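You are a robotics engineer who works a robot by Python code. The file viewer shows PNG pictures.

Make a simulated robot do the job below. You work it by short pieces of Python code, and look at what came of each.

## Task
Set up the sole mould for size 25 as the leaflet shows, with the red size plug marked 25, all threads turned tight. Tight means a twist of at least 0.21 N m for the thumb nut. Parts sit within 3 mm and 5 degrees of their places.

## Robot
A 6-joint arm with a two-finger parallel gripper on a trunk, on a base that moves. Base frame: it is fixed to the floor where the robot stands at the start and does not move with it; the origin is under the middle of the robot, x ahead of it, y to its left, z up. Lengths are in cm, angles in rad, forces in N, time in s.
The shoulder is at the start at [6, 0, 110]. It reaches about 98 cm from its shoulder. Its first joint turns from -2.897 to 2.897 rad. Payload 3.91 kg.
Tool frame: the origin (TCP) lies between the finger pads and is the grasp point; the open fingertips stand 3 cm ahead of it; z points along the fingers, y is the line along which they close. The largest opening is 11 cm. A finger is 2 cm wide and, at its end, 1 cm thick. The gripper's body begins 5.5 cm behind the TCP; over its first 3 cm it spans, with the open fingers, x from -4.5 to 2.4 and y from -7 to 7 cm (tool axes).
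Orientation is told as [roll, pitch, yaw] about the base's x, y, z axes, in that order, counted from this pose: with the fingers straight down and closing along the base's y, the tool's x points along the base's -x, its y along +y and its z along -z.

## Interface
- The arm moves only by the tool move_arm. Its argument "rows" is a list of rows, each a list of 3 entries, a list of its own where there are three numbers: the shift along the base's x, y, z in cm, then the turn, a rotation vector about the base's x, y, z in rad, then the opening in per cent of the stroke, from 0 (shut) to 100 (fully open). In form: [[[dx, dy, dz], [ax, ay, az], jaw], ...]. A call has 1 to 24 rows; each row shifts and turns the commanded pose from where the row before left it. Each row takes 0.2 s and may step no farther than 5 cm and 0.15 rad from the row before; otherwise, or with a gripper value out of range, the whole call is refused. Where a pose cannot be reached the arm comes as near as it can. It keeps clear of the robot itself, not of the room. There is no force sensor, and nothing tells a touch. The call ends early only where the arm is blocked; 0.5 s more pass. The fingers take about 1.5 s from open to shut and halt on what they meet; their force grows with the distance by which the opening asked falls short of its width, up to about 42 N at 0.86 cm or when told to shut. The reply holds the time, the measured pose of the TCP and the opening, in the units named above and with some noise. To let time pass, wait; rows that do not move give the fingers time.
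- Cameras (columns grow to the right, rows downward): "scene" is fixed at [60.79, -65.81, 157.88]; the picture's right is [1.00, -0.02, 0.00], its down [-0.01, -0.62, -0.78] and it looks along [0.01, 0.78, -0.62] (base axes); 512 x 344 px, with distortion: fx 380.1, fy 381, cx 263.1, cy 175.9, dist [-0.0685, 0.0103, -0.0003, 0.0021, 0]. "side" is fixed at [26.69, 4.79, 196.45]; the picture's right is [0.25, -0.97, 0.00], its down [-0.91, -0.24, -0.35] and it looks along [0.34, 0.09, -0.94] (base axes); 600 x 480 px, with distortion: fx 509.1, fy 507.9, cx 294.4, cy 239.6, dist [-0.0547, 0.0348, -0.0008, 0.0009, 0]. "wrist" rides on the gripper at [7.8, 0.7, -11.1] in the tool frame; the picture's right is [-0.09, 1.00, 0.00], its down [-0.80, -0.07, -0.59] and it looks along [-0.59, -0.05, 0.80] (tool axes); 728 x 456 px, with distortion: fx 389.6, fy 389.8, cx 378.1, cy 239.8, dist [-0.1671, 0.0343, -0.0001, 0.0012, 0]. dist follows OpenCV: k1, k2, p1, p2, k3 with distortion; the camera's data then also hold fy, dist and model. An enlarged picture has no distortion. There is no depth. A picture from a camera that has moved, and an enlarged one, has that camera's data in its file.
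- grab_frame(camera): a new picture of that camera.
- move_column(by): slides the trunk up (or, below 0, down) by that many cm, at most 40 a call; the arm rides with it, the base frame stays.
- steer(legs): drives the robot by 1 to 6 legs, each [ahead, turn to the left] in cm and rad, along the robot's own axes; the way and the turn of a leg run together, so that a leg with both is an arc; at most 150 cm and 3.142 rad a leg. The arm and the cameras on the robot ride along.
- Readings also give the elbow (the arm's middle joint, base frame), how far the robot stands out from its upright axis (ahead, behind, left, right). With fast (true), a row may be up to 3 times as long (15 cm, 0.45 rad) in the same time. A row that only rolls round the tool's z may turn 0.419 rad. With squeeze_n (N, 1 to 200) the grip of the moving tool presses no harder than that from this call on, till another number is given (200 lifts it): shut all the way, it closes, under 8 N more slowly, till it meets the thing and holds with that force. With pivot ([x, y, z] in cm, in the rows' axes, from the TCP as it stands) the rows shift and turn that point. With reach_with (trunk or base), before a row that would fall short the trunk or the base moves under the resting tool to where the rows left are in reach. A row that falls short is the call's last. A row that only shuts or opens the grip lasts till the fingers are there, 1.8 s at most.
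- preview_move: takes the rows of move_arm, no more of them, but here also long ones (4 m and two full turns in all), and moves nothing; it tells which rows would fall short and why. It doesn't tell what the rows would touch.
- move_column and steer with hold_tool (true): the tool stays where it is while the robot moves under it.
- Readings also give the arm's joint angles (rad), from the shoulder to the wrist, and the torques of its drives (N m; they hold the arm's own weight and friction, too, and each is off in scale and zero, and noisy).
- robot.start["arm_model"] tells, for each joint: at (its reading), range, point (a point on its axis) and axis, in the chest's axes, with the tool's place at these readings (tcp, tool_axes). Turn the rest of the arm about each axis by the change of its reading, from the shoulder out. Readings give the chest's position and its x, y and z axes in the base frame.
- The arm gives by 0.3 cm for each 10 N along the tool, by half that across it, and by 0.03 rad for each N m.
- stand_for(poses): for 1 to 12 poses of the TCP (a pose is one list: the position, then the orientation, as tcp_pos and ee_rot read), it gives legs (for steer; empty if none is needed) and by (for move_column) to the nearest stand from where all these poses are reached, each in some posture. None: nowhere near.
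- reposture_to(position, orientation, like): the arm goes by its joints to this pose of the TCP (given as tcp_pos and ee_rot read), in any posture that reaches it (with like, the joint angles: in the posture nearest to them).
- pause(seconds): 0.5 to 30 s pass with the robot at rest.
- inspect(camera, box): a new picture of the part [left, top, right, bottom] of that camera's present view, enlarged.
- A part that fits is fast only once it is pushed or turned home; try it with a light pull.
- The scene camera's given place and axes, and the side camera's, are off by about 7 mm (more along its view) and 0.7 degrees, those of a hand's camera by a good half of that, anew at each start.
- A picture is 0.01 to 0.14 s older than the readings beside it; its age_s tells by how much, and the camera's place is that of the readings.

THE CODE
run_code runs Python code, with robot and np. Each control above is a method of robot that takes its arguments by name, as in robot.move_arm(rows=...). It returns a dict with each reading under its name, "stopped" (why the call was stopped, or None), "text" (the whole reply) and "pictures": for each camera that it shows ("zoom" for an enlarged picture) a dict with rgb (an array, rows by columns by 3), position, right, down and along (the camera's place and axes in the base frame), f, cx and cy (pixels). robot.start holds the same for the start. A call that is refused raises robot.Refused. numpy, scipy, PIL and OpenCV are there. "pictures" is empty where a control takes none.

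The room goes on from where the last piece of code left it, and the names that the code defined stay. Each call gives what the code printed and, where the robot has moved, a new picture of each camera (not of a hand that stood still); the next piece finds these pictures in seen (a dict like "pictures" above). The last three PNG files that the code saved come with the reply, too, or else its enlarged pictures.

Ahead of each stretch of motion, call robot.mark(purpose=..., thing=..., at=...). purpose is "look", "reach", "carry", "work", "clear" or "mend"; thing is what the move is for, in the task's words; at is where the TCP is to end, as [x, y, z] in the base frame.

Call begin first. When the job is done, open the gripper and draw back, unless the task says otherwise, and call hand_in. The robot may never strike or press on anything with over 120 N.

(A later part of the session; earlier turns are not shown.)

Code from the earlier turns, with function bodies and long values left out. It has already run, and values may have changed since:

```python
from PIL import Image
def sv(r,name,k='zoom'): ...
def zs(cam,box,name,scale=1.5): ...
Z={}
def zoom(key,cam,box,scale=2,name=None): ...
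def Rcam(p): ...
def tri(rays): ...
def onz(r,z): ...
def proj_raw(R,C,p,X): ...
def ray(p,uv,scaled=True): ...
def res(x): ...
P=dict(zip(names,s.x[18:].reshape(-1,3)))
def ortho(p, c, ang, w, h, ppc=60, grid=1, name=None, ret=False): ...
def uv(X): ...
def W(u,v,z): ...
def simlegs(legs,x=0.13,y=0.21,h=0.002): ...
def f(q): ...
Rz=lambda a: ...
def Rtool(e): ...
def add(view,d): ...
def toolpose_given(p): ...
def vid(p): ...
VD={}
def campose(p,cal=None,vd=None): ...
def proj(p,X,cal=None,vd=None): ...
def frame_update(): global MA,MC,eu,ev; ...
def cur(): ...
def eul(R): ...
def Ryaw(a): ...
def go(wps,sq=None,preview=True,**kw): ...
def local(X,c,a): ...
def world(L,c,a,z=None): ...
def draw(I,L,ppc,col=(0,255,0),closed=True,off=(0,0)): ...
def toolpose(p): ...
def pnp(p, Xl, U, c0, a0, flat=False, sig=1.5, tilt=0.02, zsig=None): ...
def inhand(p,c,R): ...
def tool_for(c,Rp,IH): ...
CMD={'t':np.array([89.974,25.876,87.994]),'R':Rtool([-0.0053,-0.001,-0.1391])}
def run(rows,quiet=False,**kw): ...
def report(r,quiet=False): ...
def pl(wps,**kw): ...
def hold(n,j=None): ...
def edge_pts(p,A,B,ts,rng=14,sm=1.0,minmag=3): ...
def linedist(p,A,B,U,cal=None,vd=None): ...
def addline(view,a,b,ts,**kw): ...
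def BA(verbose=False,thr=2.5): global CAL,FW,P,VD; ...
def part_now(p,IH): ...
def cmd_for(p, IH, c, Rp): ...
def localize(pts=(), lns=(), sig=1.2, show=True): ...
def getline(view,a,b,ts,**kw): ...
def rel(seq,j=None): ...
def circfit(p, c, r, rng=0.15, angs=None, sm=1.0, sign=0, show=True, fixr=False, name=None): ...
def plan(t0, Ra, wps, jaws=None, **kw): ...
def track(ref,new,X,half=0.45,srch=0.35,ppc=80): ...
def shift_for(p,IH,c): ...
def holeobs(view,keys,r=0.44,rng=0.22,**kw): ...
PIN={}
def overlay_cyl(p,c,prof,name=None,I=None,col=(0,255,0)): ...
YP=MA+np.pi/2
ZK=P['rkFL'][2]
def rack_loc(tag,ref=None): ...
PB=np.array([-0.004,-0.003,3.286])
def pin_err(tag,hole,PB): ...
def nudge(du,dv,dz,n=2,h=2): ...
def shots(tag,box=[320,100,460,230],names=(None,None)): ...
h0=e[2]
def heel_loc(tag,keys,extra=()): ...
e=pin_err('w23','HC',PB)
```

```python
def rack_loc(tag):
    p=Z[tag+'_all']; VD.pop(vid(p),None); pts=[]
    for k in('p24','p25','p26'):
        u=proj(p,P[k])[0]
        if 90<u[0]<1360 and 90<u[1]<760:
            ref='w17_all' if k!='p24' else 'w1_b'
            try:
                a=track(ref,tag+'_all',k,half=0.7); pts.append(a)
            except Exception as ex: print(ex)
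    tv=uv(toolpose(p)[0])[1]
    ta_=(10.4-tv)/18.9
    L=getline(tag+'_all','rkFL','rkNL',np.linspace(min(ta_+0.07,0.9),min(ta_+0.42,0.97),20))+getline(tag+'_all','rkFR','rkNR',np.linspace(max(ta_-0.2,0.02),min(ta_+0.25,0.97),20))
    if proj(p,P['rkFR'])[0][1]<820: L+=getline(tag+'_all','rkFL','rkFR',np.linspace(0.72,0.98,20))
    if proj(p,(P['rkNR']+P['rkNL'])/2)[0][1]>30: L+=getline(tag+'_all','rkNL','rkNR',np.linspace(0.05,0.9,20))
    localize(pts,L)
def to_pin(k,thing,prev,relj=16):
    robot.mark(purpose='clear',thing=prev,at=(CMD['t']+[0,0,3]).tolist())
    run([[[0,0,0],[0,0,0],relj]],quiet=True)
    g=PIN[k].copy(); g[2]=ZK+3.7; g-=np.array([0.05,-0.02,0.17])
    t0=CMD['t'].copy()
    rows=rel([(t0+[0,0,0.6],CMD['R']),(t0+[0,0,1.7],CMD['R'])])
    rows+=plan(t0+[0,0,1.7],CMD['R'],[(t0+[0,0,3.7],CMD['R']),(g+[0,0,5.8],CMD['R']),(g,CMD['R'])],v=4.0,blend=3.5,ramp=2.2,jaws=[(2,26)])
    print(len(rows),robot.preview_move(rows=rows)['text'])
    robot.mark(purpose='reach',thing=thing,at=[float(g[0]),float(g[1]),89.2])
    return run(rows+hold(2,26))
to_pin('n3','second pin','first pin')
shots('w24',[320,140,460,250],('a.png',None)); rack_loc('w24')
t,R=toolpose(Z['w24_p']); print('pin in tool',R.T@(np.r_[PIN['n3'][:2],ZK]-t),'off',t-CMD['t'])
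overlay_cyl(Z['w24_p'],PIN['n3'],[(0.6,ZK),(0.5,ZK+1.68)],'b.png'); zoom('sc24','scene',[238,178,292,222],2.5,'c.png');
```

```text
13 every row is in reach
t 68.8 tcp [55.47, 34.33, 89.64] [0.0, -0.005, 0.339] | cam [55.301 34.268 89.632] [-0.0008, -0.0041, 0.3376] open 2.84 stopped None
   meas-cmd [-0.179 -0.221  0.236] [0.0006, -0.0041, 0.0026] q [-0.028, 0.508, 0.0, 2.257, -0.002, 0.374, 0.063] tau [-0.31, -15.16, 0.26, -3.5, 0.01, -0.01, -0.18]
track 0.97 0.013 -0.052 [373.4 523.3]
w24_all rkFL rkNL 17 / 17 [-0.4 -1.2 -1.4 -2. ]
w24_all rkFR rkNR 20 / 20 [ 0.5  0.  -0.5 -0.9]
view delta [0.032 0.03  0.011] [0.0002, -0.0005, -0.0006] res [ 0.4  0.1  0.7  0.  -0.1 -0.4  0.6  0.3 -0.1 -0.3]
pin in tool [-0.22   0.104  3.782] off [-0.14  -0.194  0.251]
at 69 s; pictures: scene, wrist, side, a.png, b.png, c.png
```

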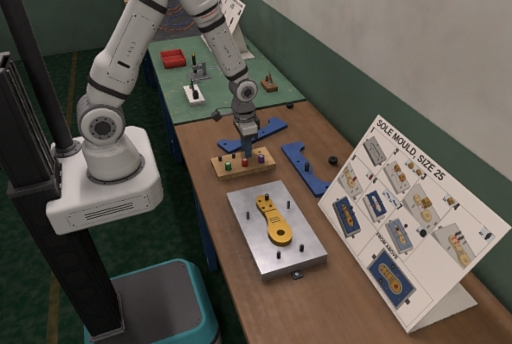

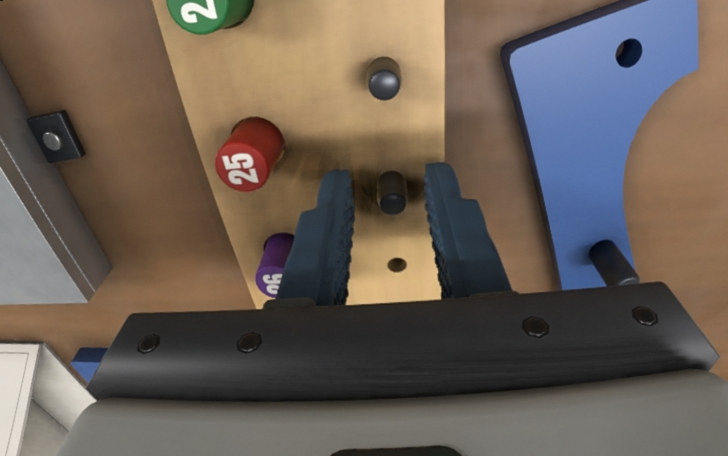

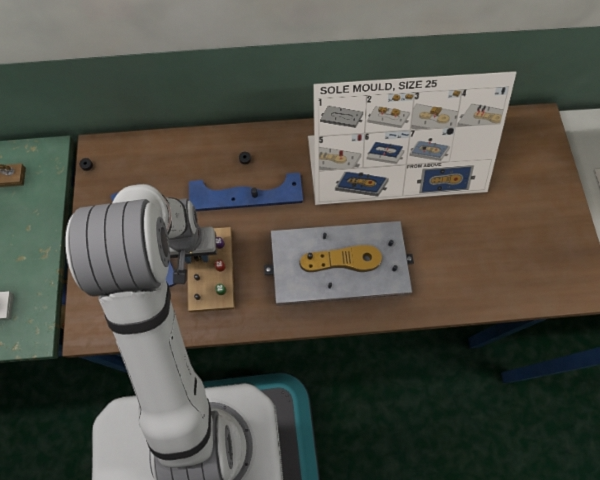

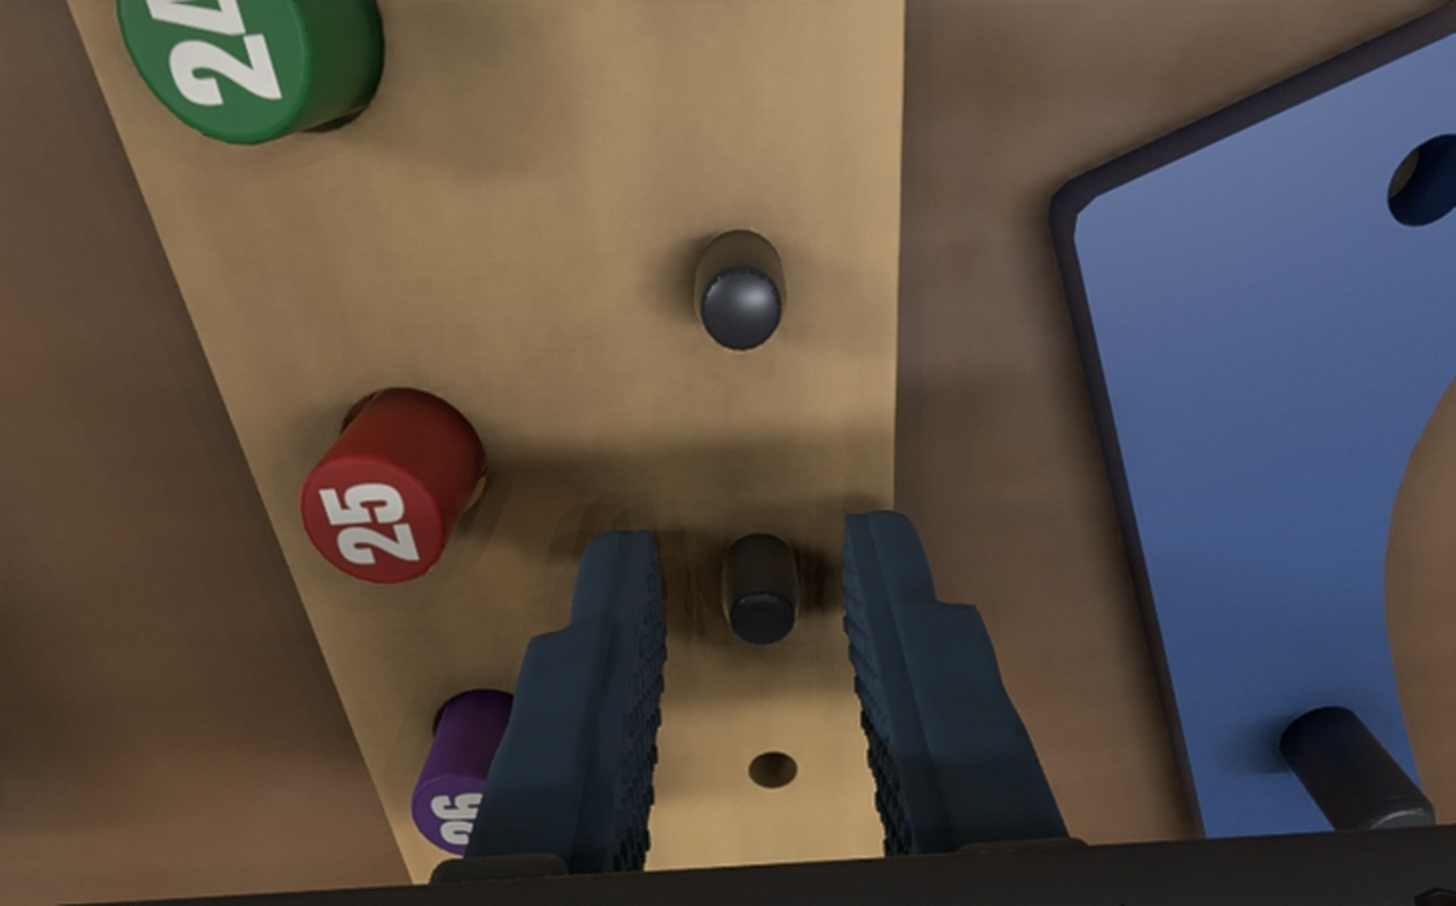

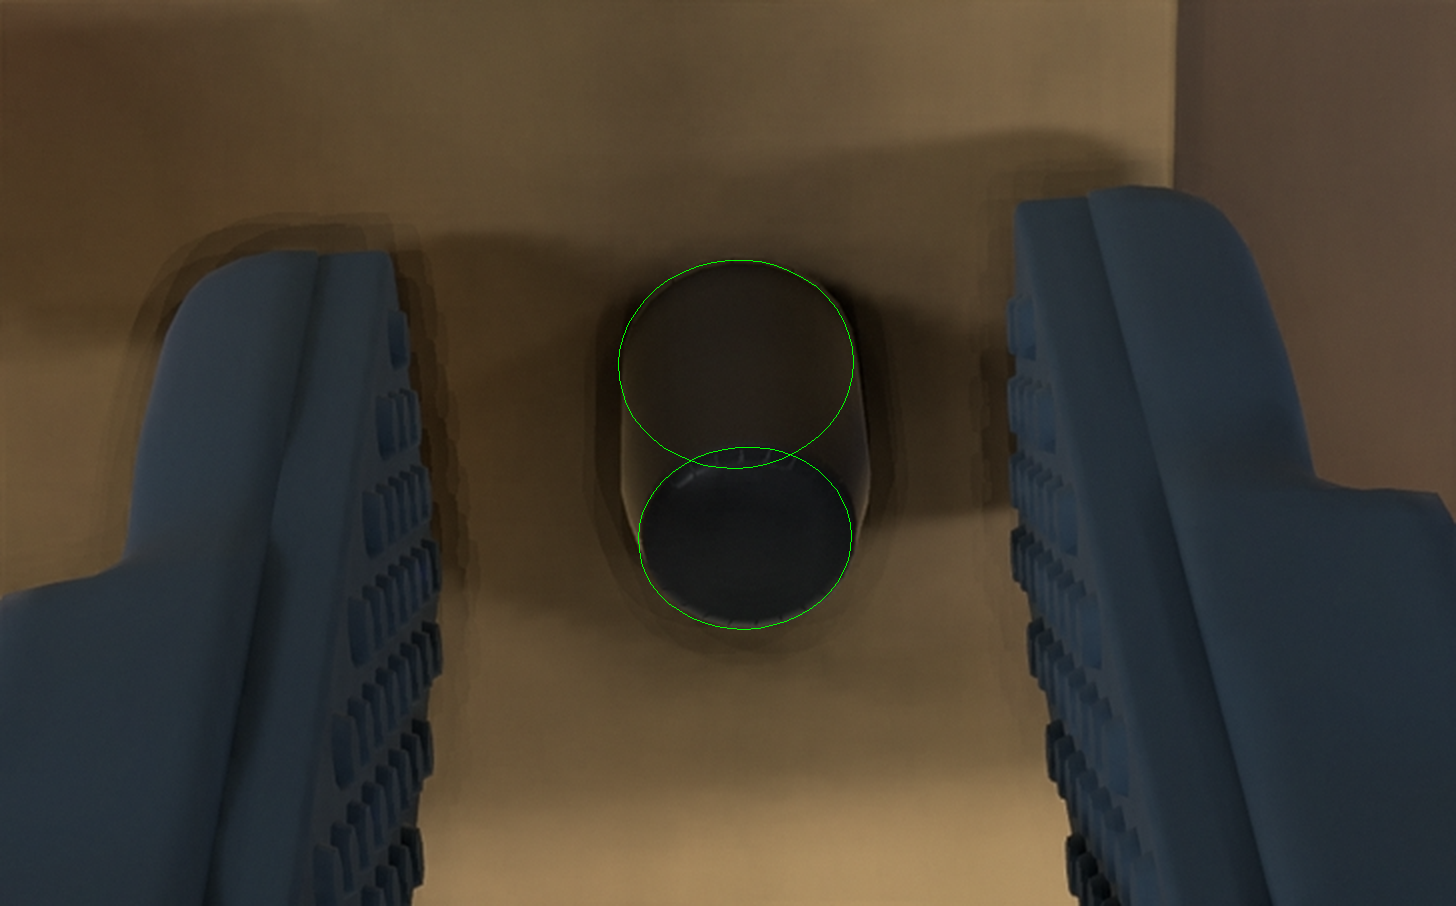

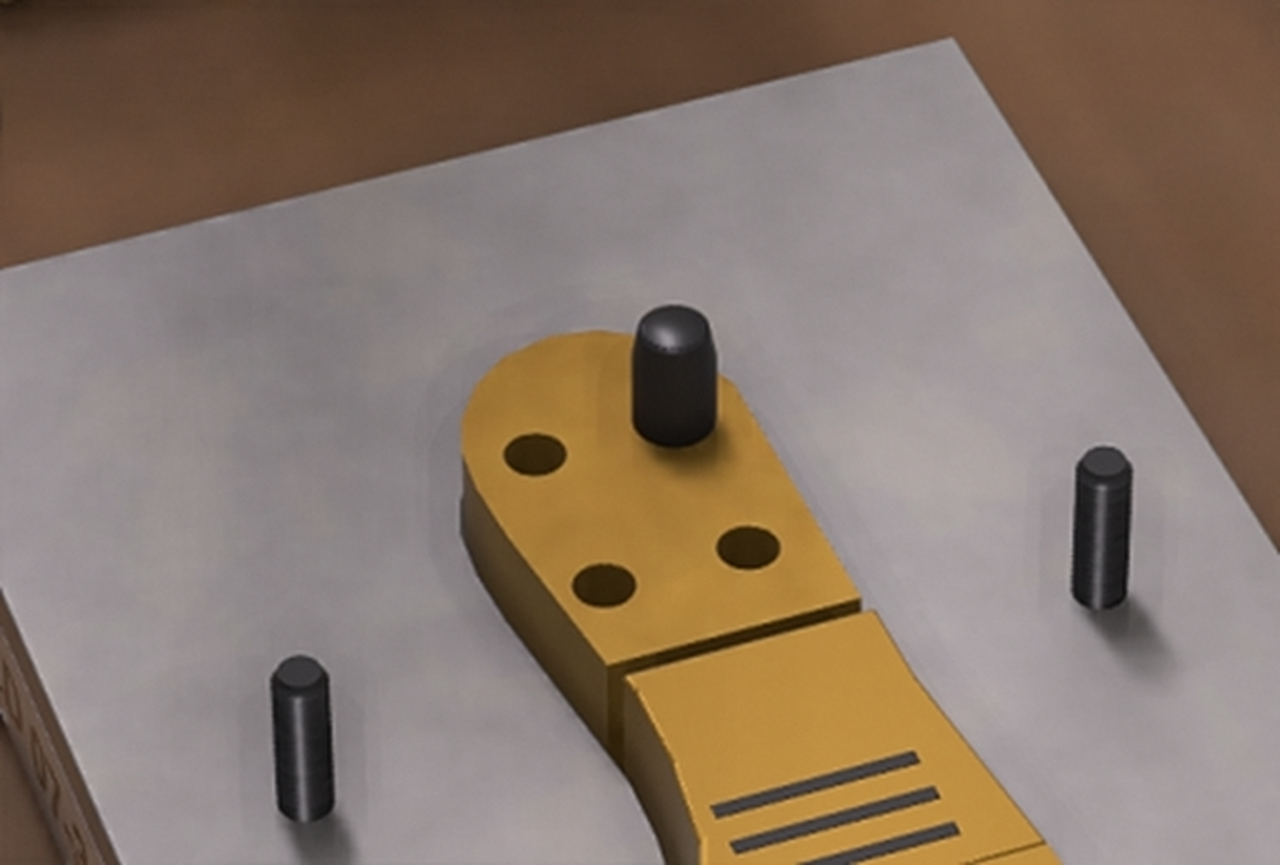

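```python
def grip_pin(k,tag0,tag):
    t,R=toolpose(Z[tag0+'_p']); d=np.r_[PIN[k][:2],ZK+3.28]-t
    r=run(rel([(CMD['t']+d*[0.8,0.8,0.5],CMD['R']),(CMD['t']+d,CMD['R'])])+hold(1)+[[[0,0,0],[0,0,0],0]])
    shots(tag,[320,140,460,250]); rack_loc(tag); p=Z[tag+'_p']
    t,R=toolpose(p)
    ct,rt=circfit(p,np.r_[PIN[k][:2],ZK+1.68],0.5,rng=0.1,angs=YP+np.linspace(-1.1,1.1,30),fixr=True)
    cb,rb=circfit(p,np.r_[PIN[k][:2],ZK],0.6,rng=0.1,angs=YP+np.pi+np.linspace(-0.9,0.9,30),fixr=True)
    a,b=R.T@(ct-t),R.T@(cb-t); print('top',a,'base',b)
    overlay_cyl(p,ct,[(0.6,ZK),(0.5,ZK+1.68)],'a.png')
    return np.array([a[0]-0.012,-0.003,b[2]]),r['opening']
def carry_pin(hole,thing,PB,h=1.65):
    tt=P[hole]+[0,0,h]-Ryaw(YP)@PB-np.array([-0.06,-0.02,0.1])
    t0=CMD['t'].copy()
    rows=rel([(t0+[0,0,0.4],CMD['R']),(t0+[0,0,1.3],CMD['R'])])
    rows+=plan(t0+[0,0,1.3],CMD['R'],[(t0+[0,0,6.8],CMD['R']),(tt+[0,0,3.0],CMD['R']),(tt+[0,0,0.25],CMD['R'])],v=3.8,blend=3.5,ramp=2.0)
    rows+=[[[0,0,-0.17],[0,0,0],0],[[0,0,-0.08],[0,0,0],0]]
    print(len(rows),robot.preview_move(rows=rows)['text'])
    robot.mark(purpose='carry',thing=thing,at=(tt-[0,0,h]).tolist())
    return run(rows+hold(1))
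PB,o=grip_pin('n3','w24','w25'); print(PB,o)
if 0.9<o<1.25:
    carry_pin('HA','second pin',PB)
    shots('w26',[320,100,470,230],(None,'b.png')); heel_loc('w26',['HB','HD']); e=pin_err('w26','HA',PB)
```

```text
t 70.3 tcp [55.61, 34.62, 89.06] [0.0, -0.003, 0.339] | cam [55.556 34.709 89.129] [-0.0001, -0.0037, 0.3369] open 1.03 stopped None
   meas-cmd [-0.114  0.046  0.234] [0.0011, -0.0035, 0.0019] q [-0.031, 0.525, 0.0, 2.246, -0.002, 0.365, 0.066] tau [-0.42, -14.8, 0.32, -3.8, 0.0, -0.04, -0.16]
track 0.97 -0.117 0.036 [340.2 521.4]
w25_all rkFL rkNL 18 / 18 [11.2 11.4 11.6 12.9]
w25_all rkFR rkNR 20 / 20 [6.6 7.  7.5 8.4]
view delta [ 0.033 -0.122 -0.047] [-0.0012, -0.0002, -0.0008] res [ 0.5 -0.2  1.   0.3 -0.2 -0.1  0.3  0.1 -0.1  0. ]
circle [55.48  34.514 87.547] uv [-32.143   3.241] r 0.5 inl 24 / 30
circle [55.53  34.516 85.867] uv [-32.128   3.288] r 0.6 inl 22 / 30
top [ 0.129 -0.012  1.534] base [ 0.088 -0.024  3.215]
[ 0.117 -0.003  3.215] 1.03
16 every row is in reach
t 73.8 tcp [62.8, 7.32, 93.37] [0.0, -0.003, 0.339] | cam [62.731  7.265 93.285] [0.0006, -0.0033, 0.3356] open 1.03 stopped None
   meas-cmd [-0.006  0.011  0.065] [0.0016, -0.0029, 0.0006] q [0.628, 0.506, 0.0, 2.073, 0.003, 0.559, -0.597] tau [-0.65, -15.21, 0.55, -5.68, -0.02, -0.07, -0.08]
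w26_all cFL cFR 14 / 14 [1.1 1.5 1.7 2. ]
w26_all cFL cNL 11 / 11 [-1.5 -1.1 -1.4 -1.6]
view delta [-0.047 -0.01   0.059] [0.0, -0.0007, 0.0006] res [ 0.3 -0.1 -0.4 -0.4  0.2  0.5  0.5  0.7 -0.1  0.2 -0.1 -0.2]
tip err (u,v,height) [-0.022  0.039  0.479] off [-0.046  0.006  0.129] [0.0004, -0.004, 0.3362]
at 74 s; pictures: scene, wrist, side, a.png, b.png
```

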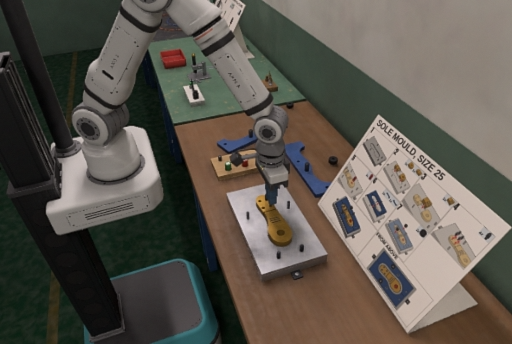

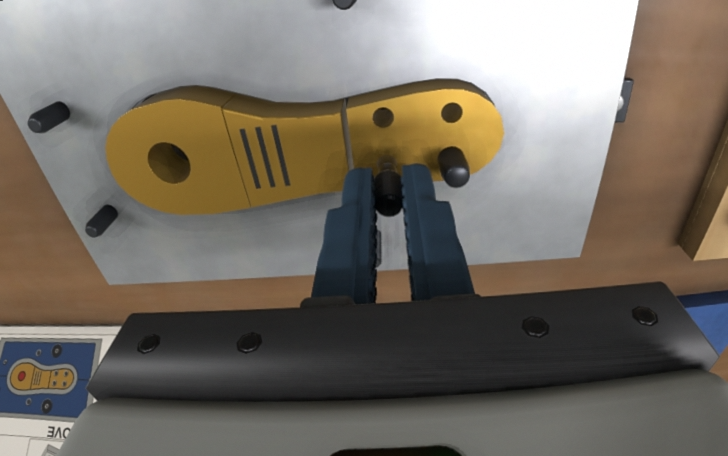

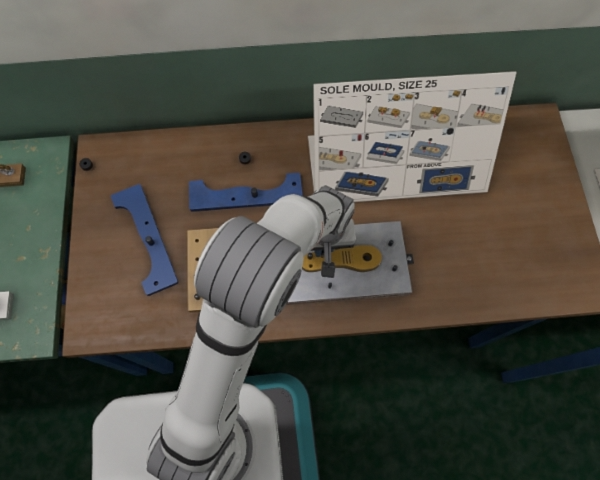

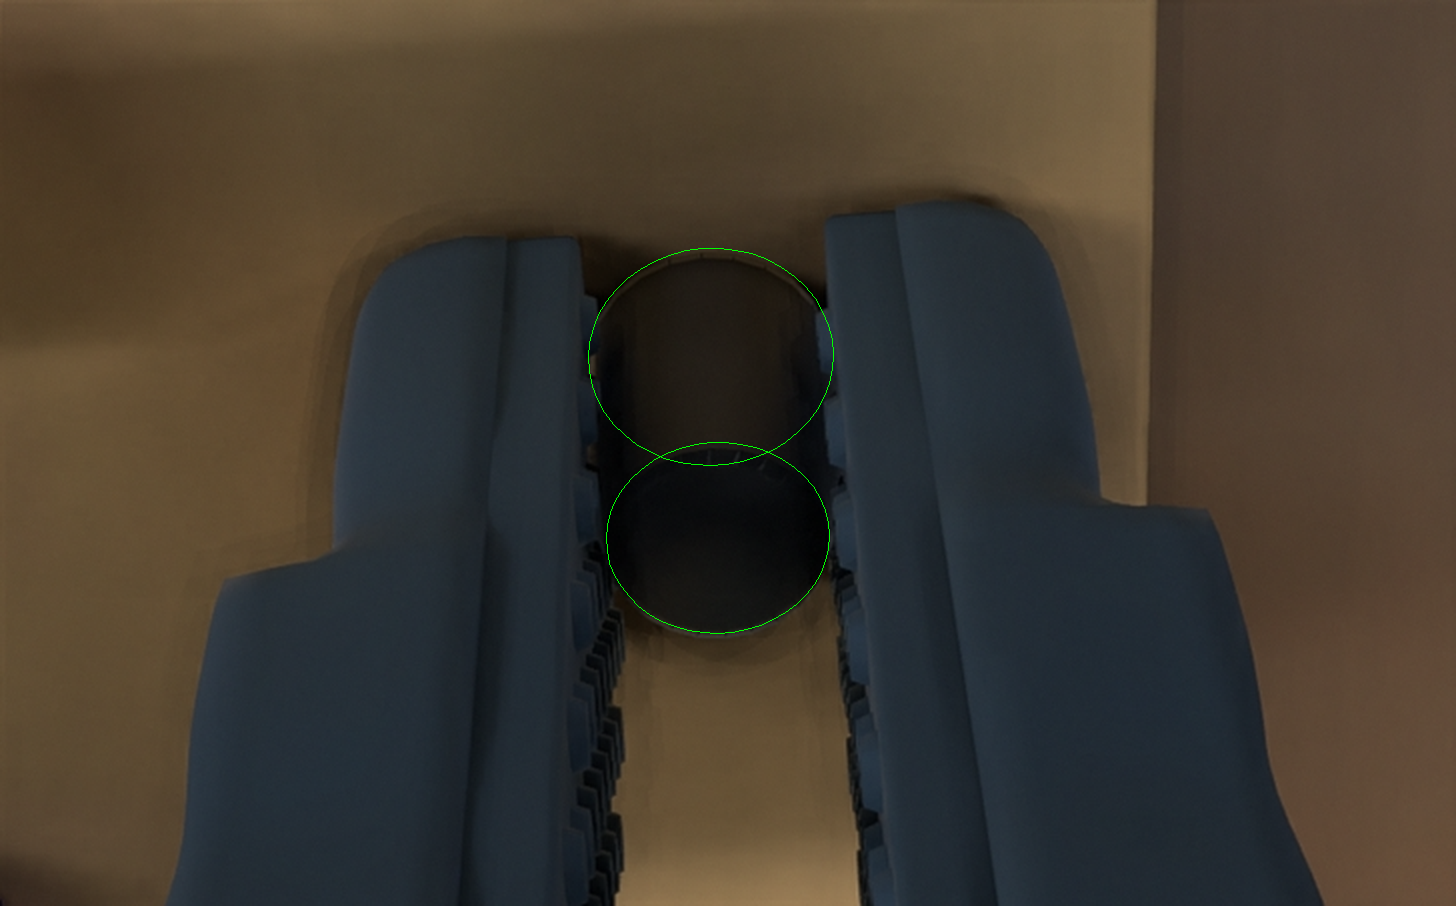

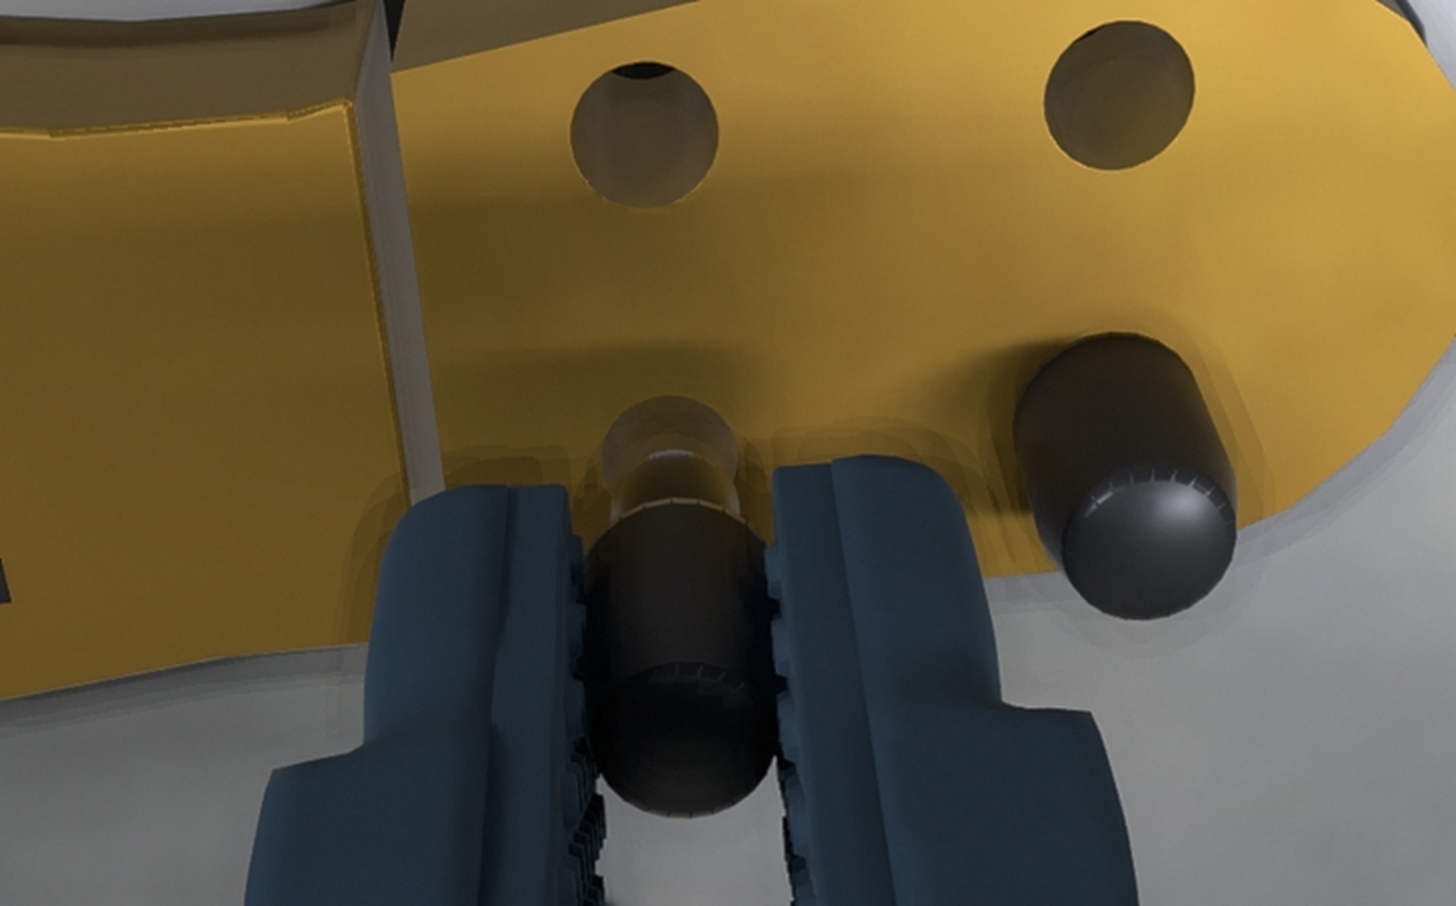

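```python
NT=[30]
def look_pin(hole,keys,PB,name=None,extra=None):
    NT[0]+=1; tag='w%d'%NT[0]
    shots(tag,[300,95,480,235],(None,name)); heel_loc(tag,keys,extra(tag) if extra else ()); return pin_err(tag,hole,PB),tag
def insert_pin(hole,keys,PB,e,extra=None):
    if e[2]>0.15:
        nudge(-e[0],-e[1],0.06-e[2],h=1); e,tag=look_pin(hole,keys,PB,None,extra)
    if np.hypot(e[0],e[1])>0.06:
        nudge(-e[0],-e[1],min(0,0.03-e[2]),h=1); e,tag=look_pin(hole,keys,PB,None,extra)
    h0=e[2]
    nudge(-e[0]*0.8,-e[1]*0.8,-0.55,n=3,h=1); e,tag=look_pin(hole,keys,PB,'a.png',extra)
    if e[2]<h0-0.4:
        nudge(0,0,-1.2-e[2]-0.1,n=3,h=1); e,tag=look_pin(hole,keys,PB,'b.png',extra)
    return e
e=insert_pin('HA',['HB','HD'],PB,e)
```

```text
t 74.5 tcp [62.71, 7.34, 92.95] [0.0, -0.003, 0.339] | cam [62.68   7.326 92.926] [0.0003, -0.0021, 0.3354] open 1.03 stopped None
   meas-cmd [-0.028  0.106  0.124] [0.001, -0.0018, 0.0004] q [0.628, 0.513, 0.0, 2.077, 0.005, 0.548, -0.599] tau [-0.7, -15.83, 0.58, -5.7, -0.03, -0.17, -0.12]
w31_all cFL cFR 14 / 14 [1.6 2.  2.1 2.2]
w31_all cFL cNL 10 / 10 [-2.1 -2.  -2.  -2. ]
view delta [-0.086 -0.055  0.056] [-0.0001, -0.0005, 0.0007] res [ 0.3 -0.2 -0.6 -0.6  0.3  0.6  0.5  0.7 -0.2 -0.1 -0.1 -0.1]
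tip err (u,v,height) [-0.066 -0.05   0.115] off [-0.11   0.055  0.184] [0.0001, -0.0026, 0.3361]
t 75.2 tcp [62.5, 7.31, 92.89] [0.0, -0.003, 0.339] | cam [62.506  7.237 92.852] [0.0001, -0.0029, 0.3368] open 1.03 stopped None
   meas-cmd [-0.27   0.063  0.136] [0.001, -0.0027, 0.0018] q [0.63, 0.515, 0.0, 2.079, 0.005, 0.545, -0.6] tau [-0.62, -15.82, 0.27, -5.4, -0.07, -0.04, -0.06]
w32_all cFL cFR 14 / 14 [0.7 0.9 0.5 0.1]
w32_all cFL cNL 9 / 9 [-0.4 -0.1 -0.4 -0.4]
view delta [ 0.017 -0.057 -0.024] [-0.0004, -0.0005, -0.0004] res [ 0.5 -0.1 -0.7 -0.1  0.2  0.5  0.2 -0.1 -0.1  0.2 -0.   0. ]
tip err (u,v,height) [ 0.011 -0.146 -0.04 ] off [-0.247 -0.002  0.115] [-0.0004, -0.0032, 0.3364]
t 76.1 tcp [62.87, 7.28, 92.19] [0.0, -0.003, 0.339] | cam [62.707  7.315 92.239] [0.0008, -0.0012, 0.3363] open 1.03 stopped None
   meas-cmd [-0.177  0.094  0.072] [0.0011, -0.0008, 0.0013] q [0.628, 0.531, 0.0, 2.073, 0.003, 0.536, -0.597] tau [-0.31, -15.82, 0.31, -5.9, 0.06, -0.19, -0.13]
w33_all cFL cFR 14 / 14 [1.2 1.6 1.4 1.4]
w33_all cFL cNL 8 / 8 [-1.4 -1.4 -1.1 -1.1]
view delta [ 0.004 -0.076  0.025] [-0.0004, -0.001, -0.0] res [ 0.4 -0.3 -0.7 -0.2  0.2  0.6  0.4  0.4 -0.2 -0.2  0.2  0.1]
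tip err (u,v,height) [ 0.014  0.051 -0.6  ] off [-0.161  0.013  0.104] [0.0001, -0.002, 0.3363]
t 77.0 tcp [62.74, 7.31, 91.68] [0.0, -0.003, 0.339] | cam [62.727  7.319 91.639] [0.0008, -0.0012, 0.3368] open 1.03 stopped None
   meas-cmd [-0.157  0.098  0.173] [0.0012, -0.0009, 0.0018] q [0.628, 0.543, 0.0, 2.075, 0.005, 0.522, -0.599] tau [-0.64, -16.44, 0.35, -5.65, 0.07, -0.04, -0.2]
w34_all cFL cFR 14 / 15 [1.6 2.  2.3 1.8]
w34_all cFL cNL 8 / 8 [-1.1 -1.  -1.  -1. ]
view delta [-0.024 -0.07   0.028] [-0.0004, -0.0013, -0.0008] res [ 0.4 -1.2 -0.5  0.5  0.5  0.8  1.   0.4  0.1  0.1  0.1  0.2]
tip err (u,v,height) [ 0.01   0.051 -1.195] off [-0.165  0.017  0.209] [0.0, -0.0023, 0.336]
at 77 s; pictures: scene, wrist, side, a.png, b.png
```

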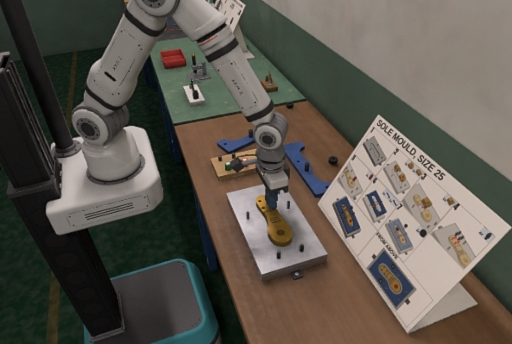

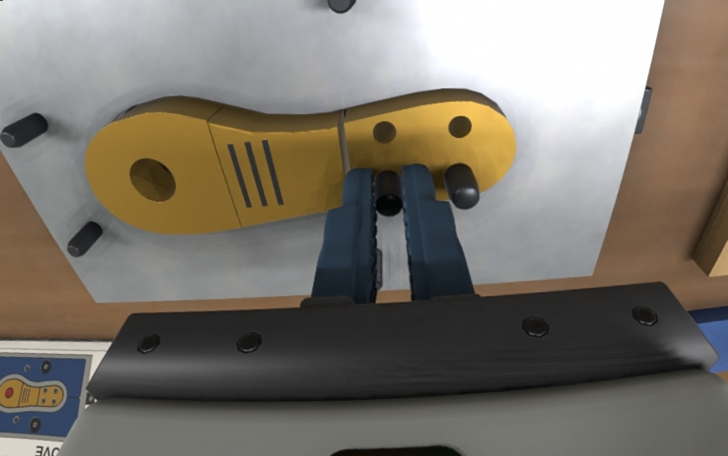

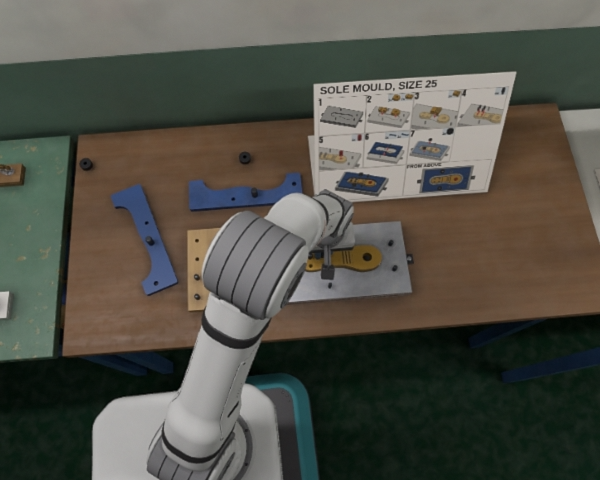

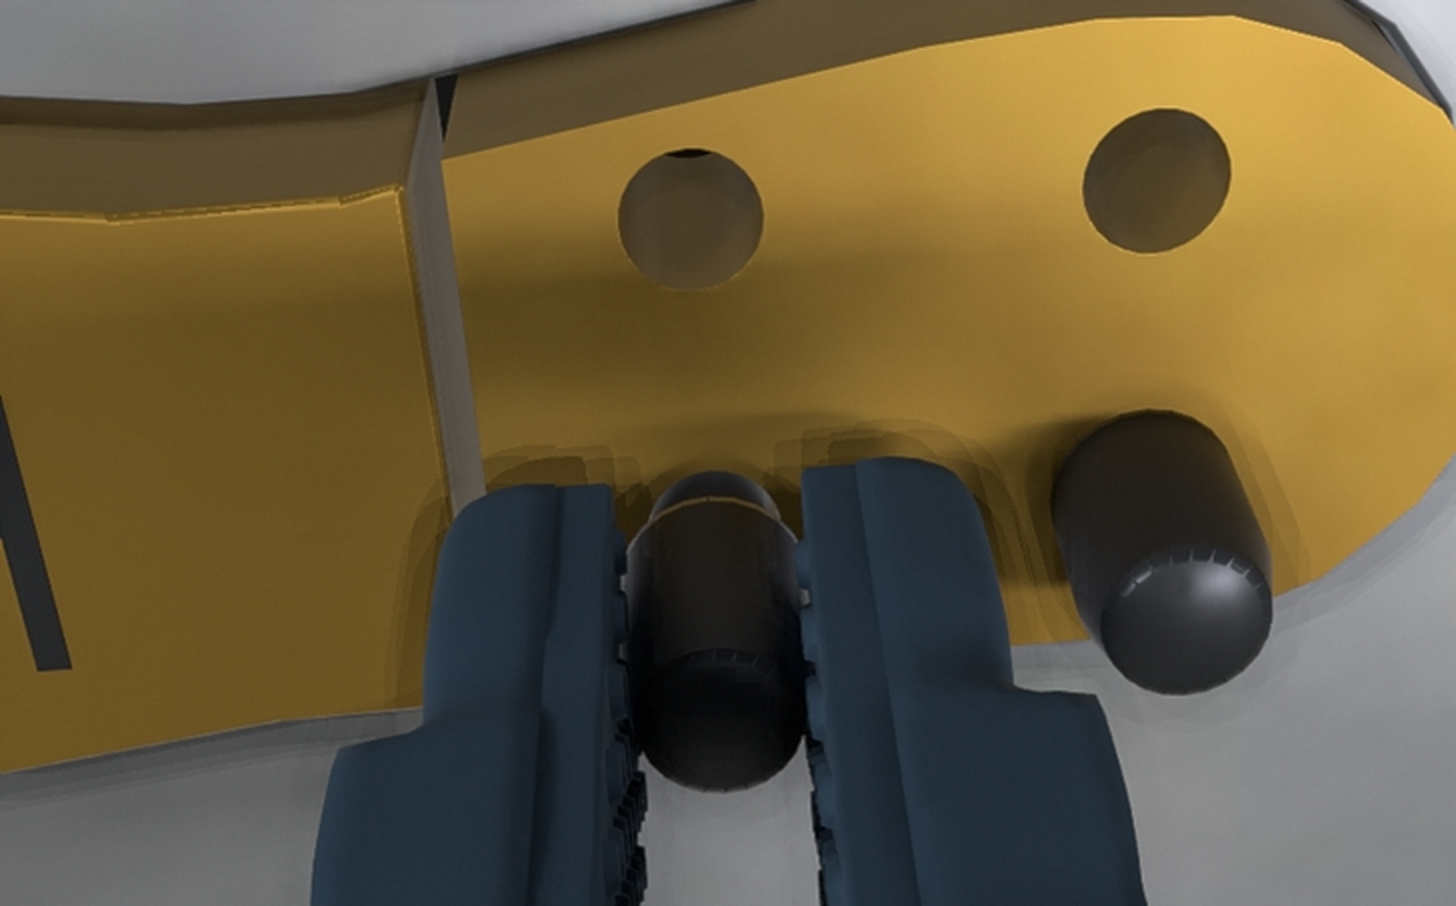

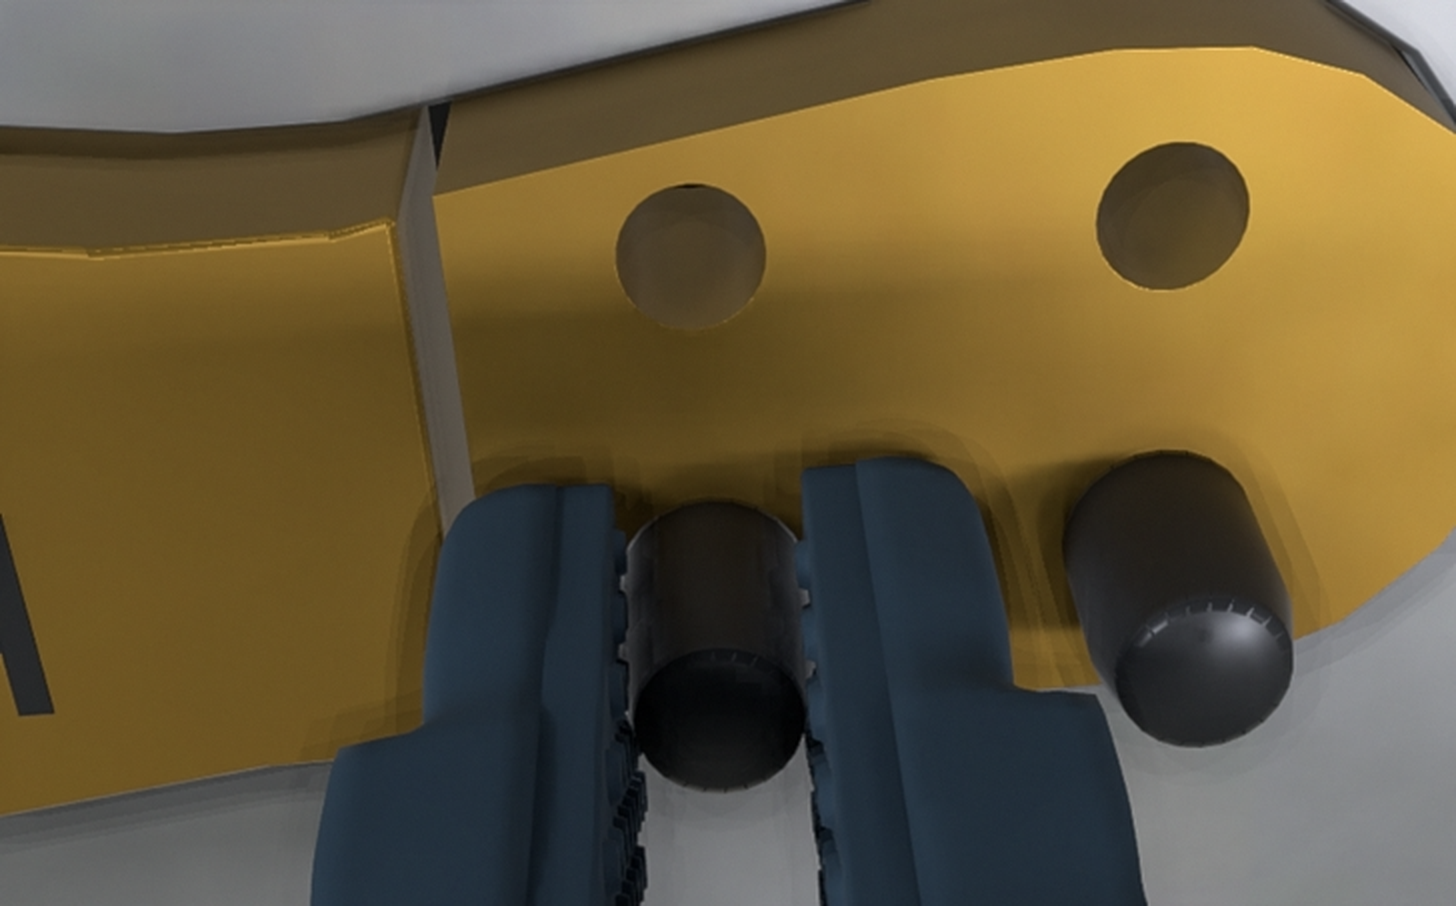

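```python
to_pin('n2','third pin','second pin')
shots('w35',[320,140,460,250],('a.png',None)); rack_loc('w35')
t,R=toolpose(Z['w35_p']); print('pin in tool',R.T@(np.r_[PIN['n2'][:2],ZK]-t),'off',t-CMD['t'])
overlay_cyl(Z['w35_p'],PIN['n2'],[(0.6,ZK),(0.5,ZK+1.68)],'b.png'); zoom('sc35','scene',[238,178,292,222],2.5,'c.png');
```

```text
13 every row is in reach
t 80.8 tcp [51.15, 33.04, 89.64] [0.0, -0.003, 0.337] | cam [51.158 33.117 89.523] [0.0002, -0.003, 0.3365] open 2.86 stopped None
   meas-cmd [-0.084  0.088  0.127] [0.0012, -0.0028, 0.0015] q [-0.038, 0.452, 0.0, 2.388, -0.002, 0.298, 0.073] tau [-0.13, -13.4, 0.28, -3.03, 0.0, -0.13, -0.17]
track 0.99 -0.172 0.019 [340.9 449.9]
w35_all rkFL rkNL 20 / 20 [8.3 8.5 8.4 9.5]
w35_all rkFR rkNR 20 / 20 [12.1 12.9 14.  15.1]
w35_all rkNL rkNR 15 / 15 [-4.  -5.4 -6.3 -7.1]
view delta [-0.02  -0.112  0.124] [-0.0019, -0.0008, -0.0021] res [ 1.5 -0.4  0.1  0.  -0.5  0.1  0.7  0.8  0.8  0.7  1.   0.  -0.5 -0.9]
pin in tool [-0.134 -0.     3.784] off [-0.091 -0.061  0.254]
at 81 s; pictures: scene, wrist, side, a.png, b.png, c.png
```

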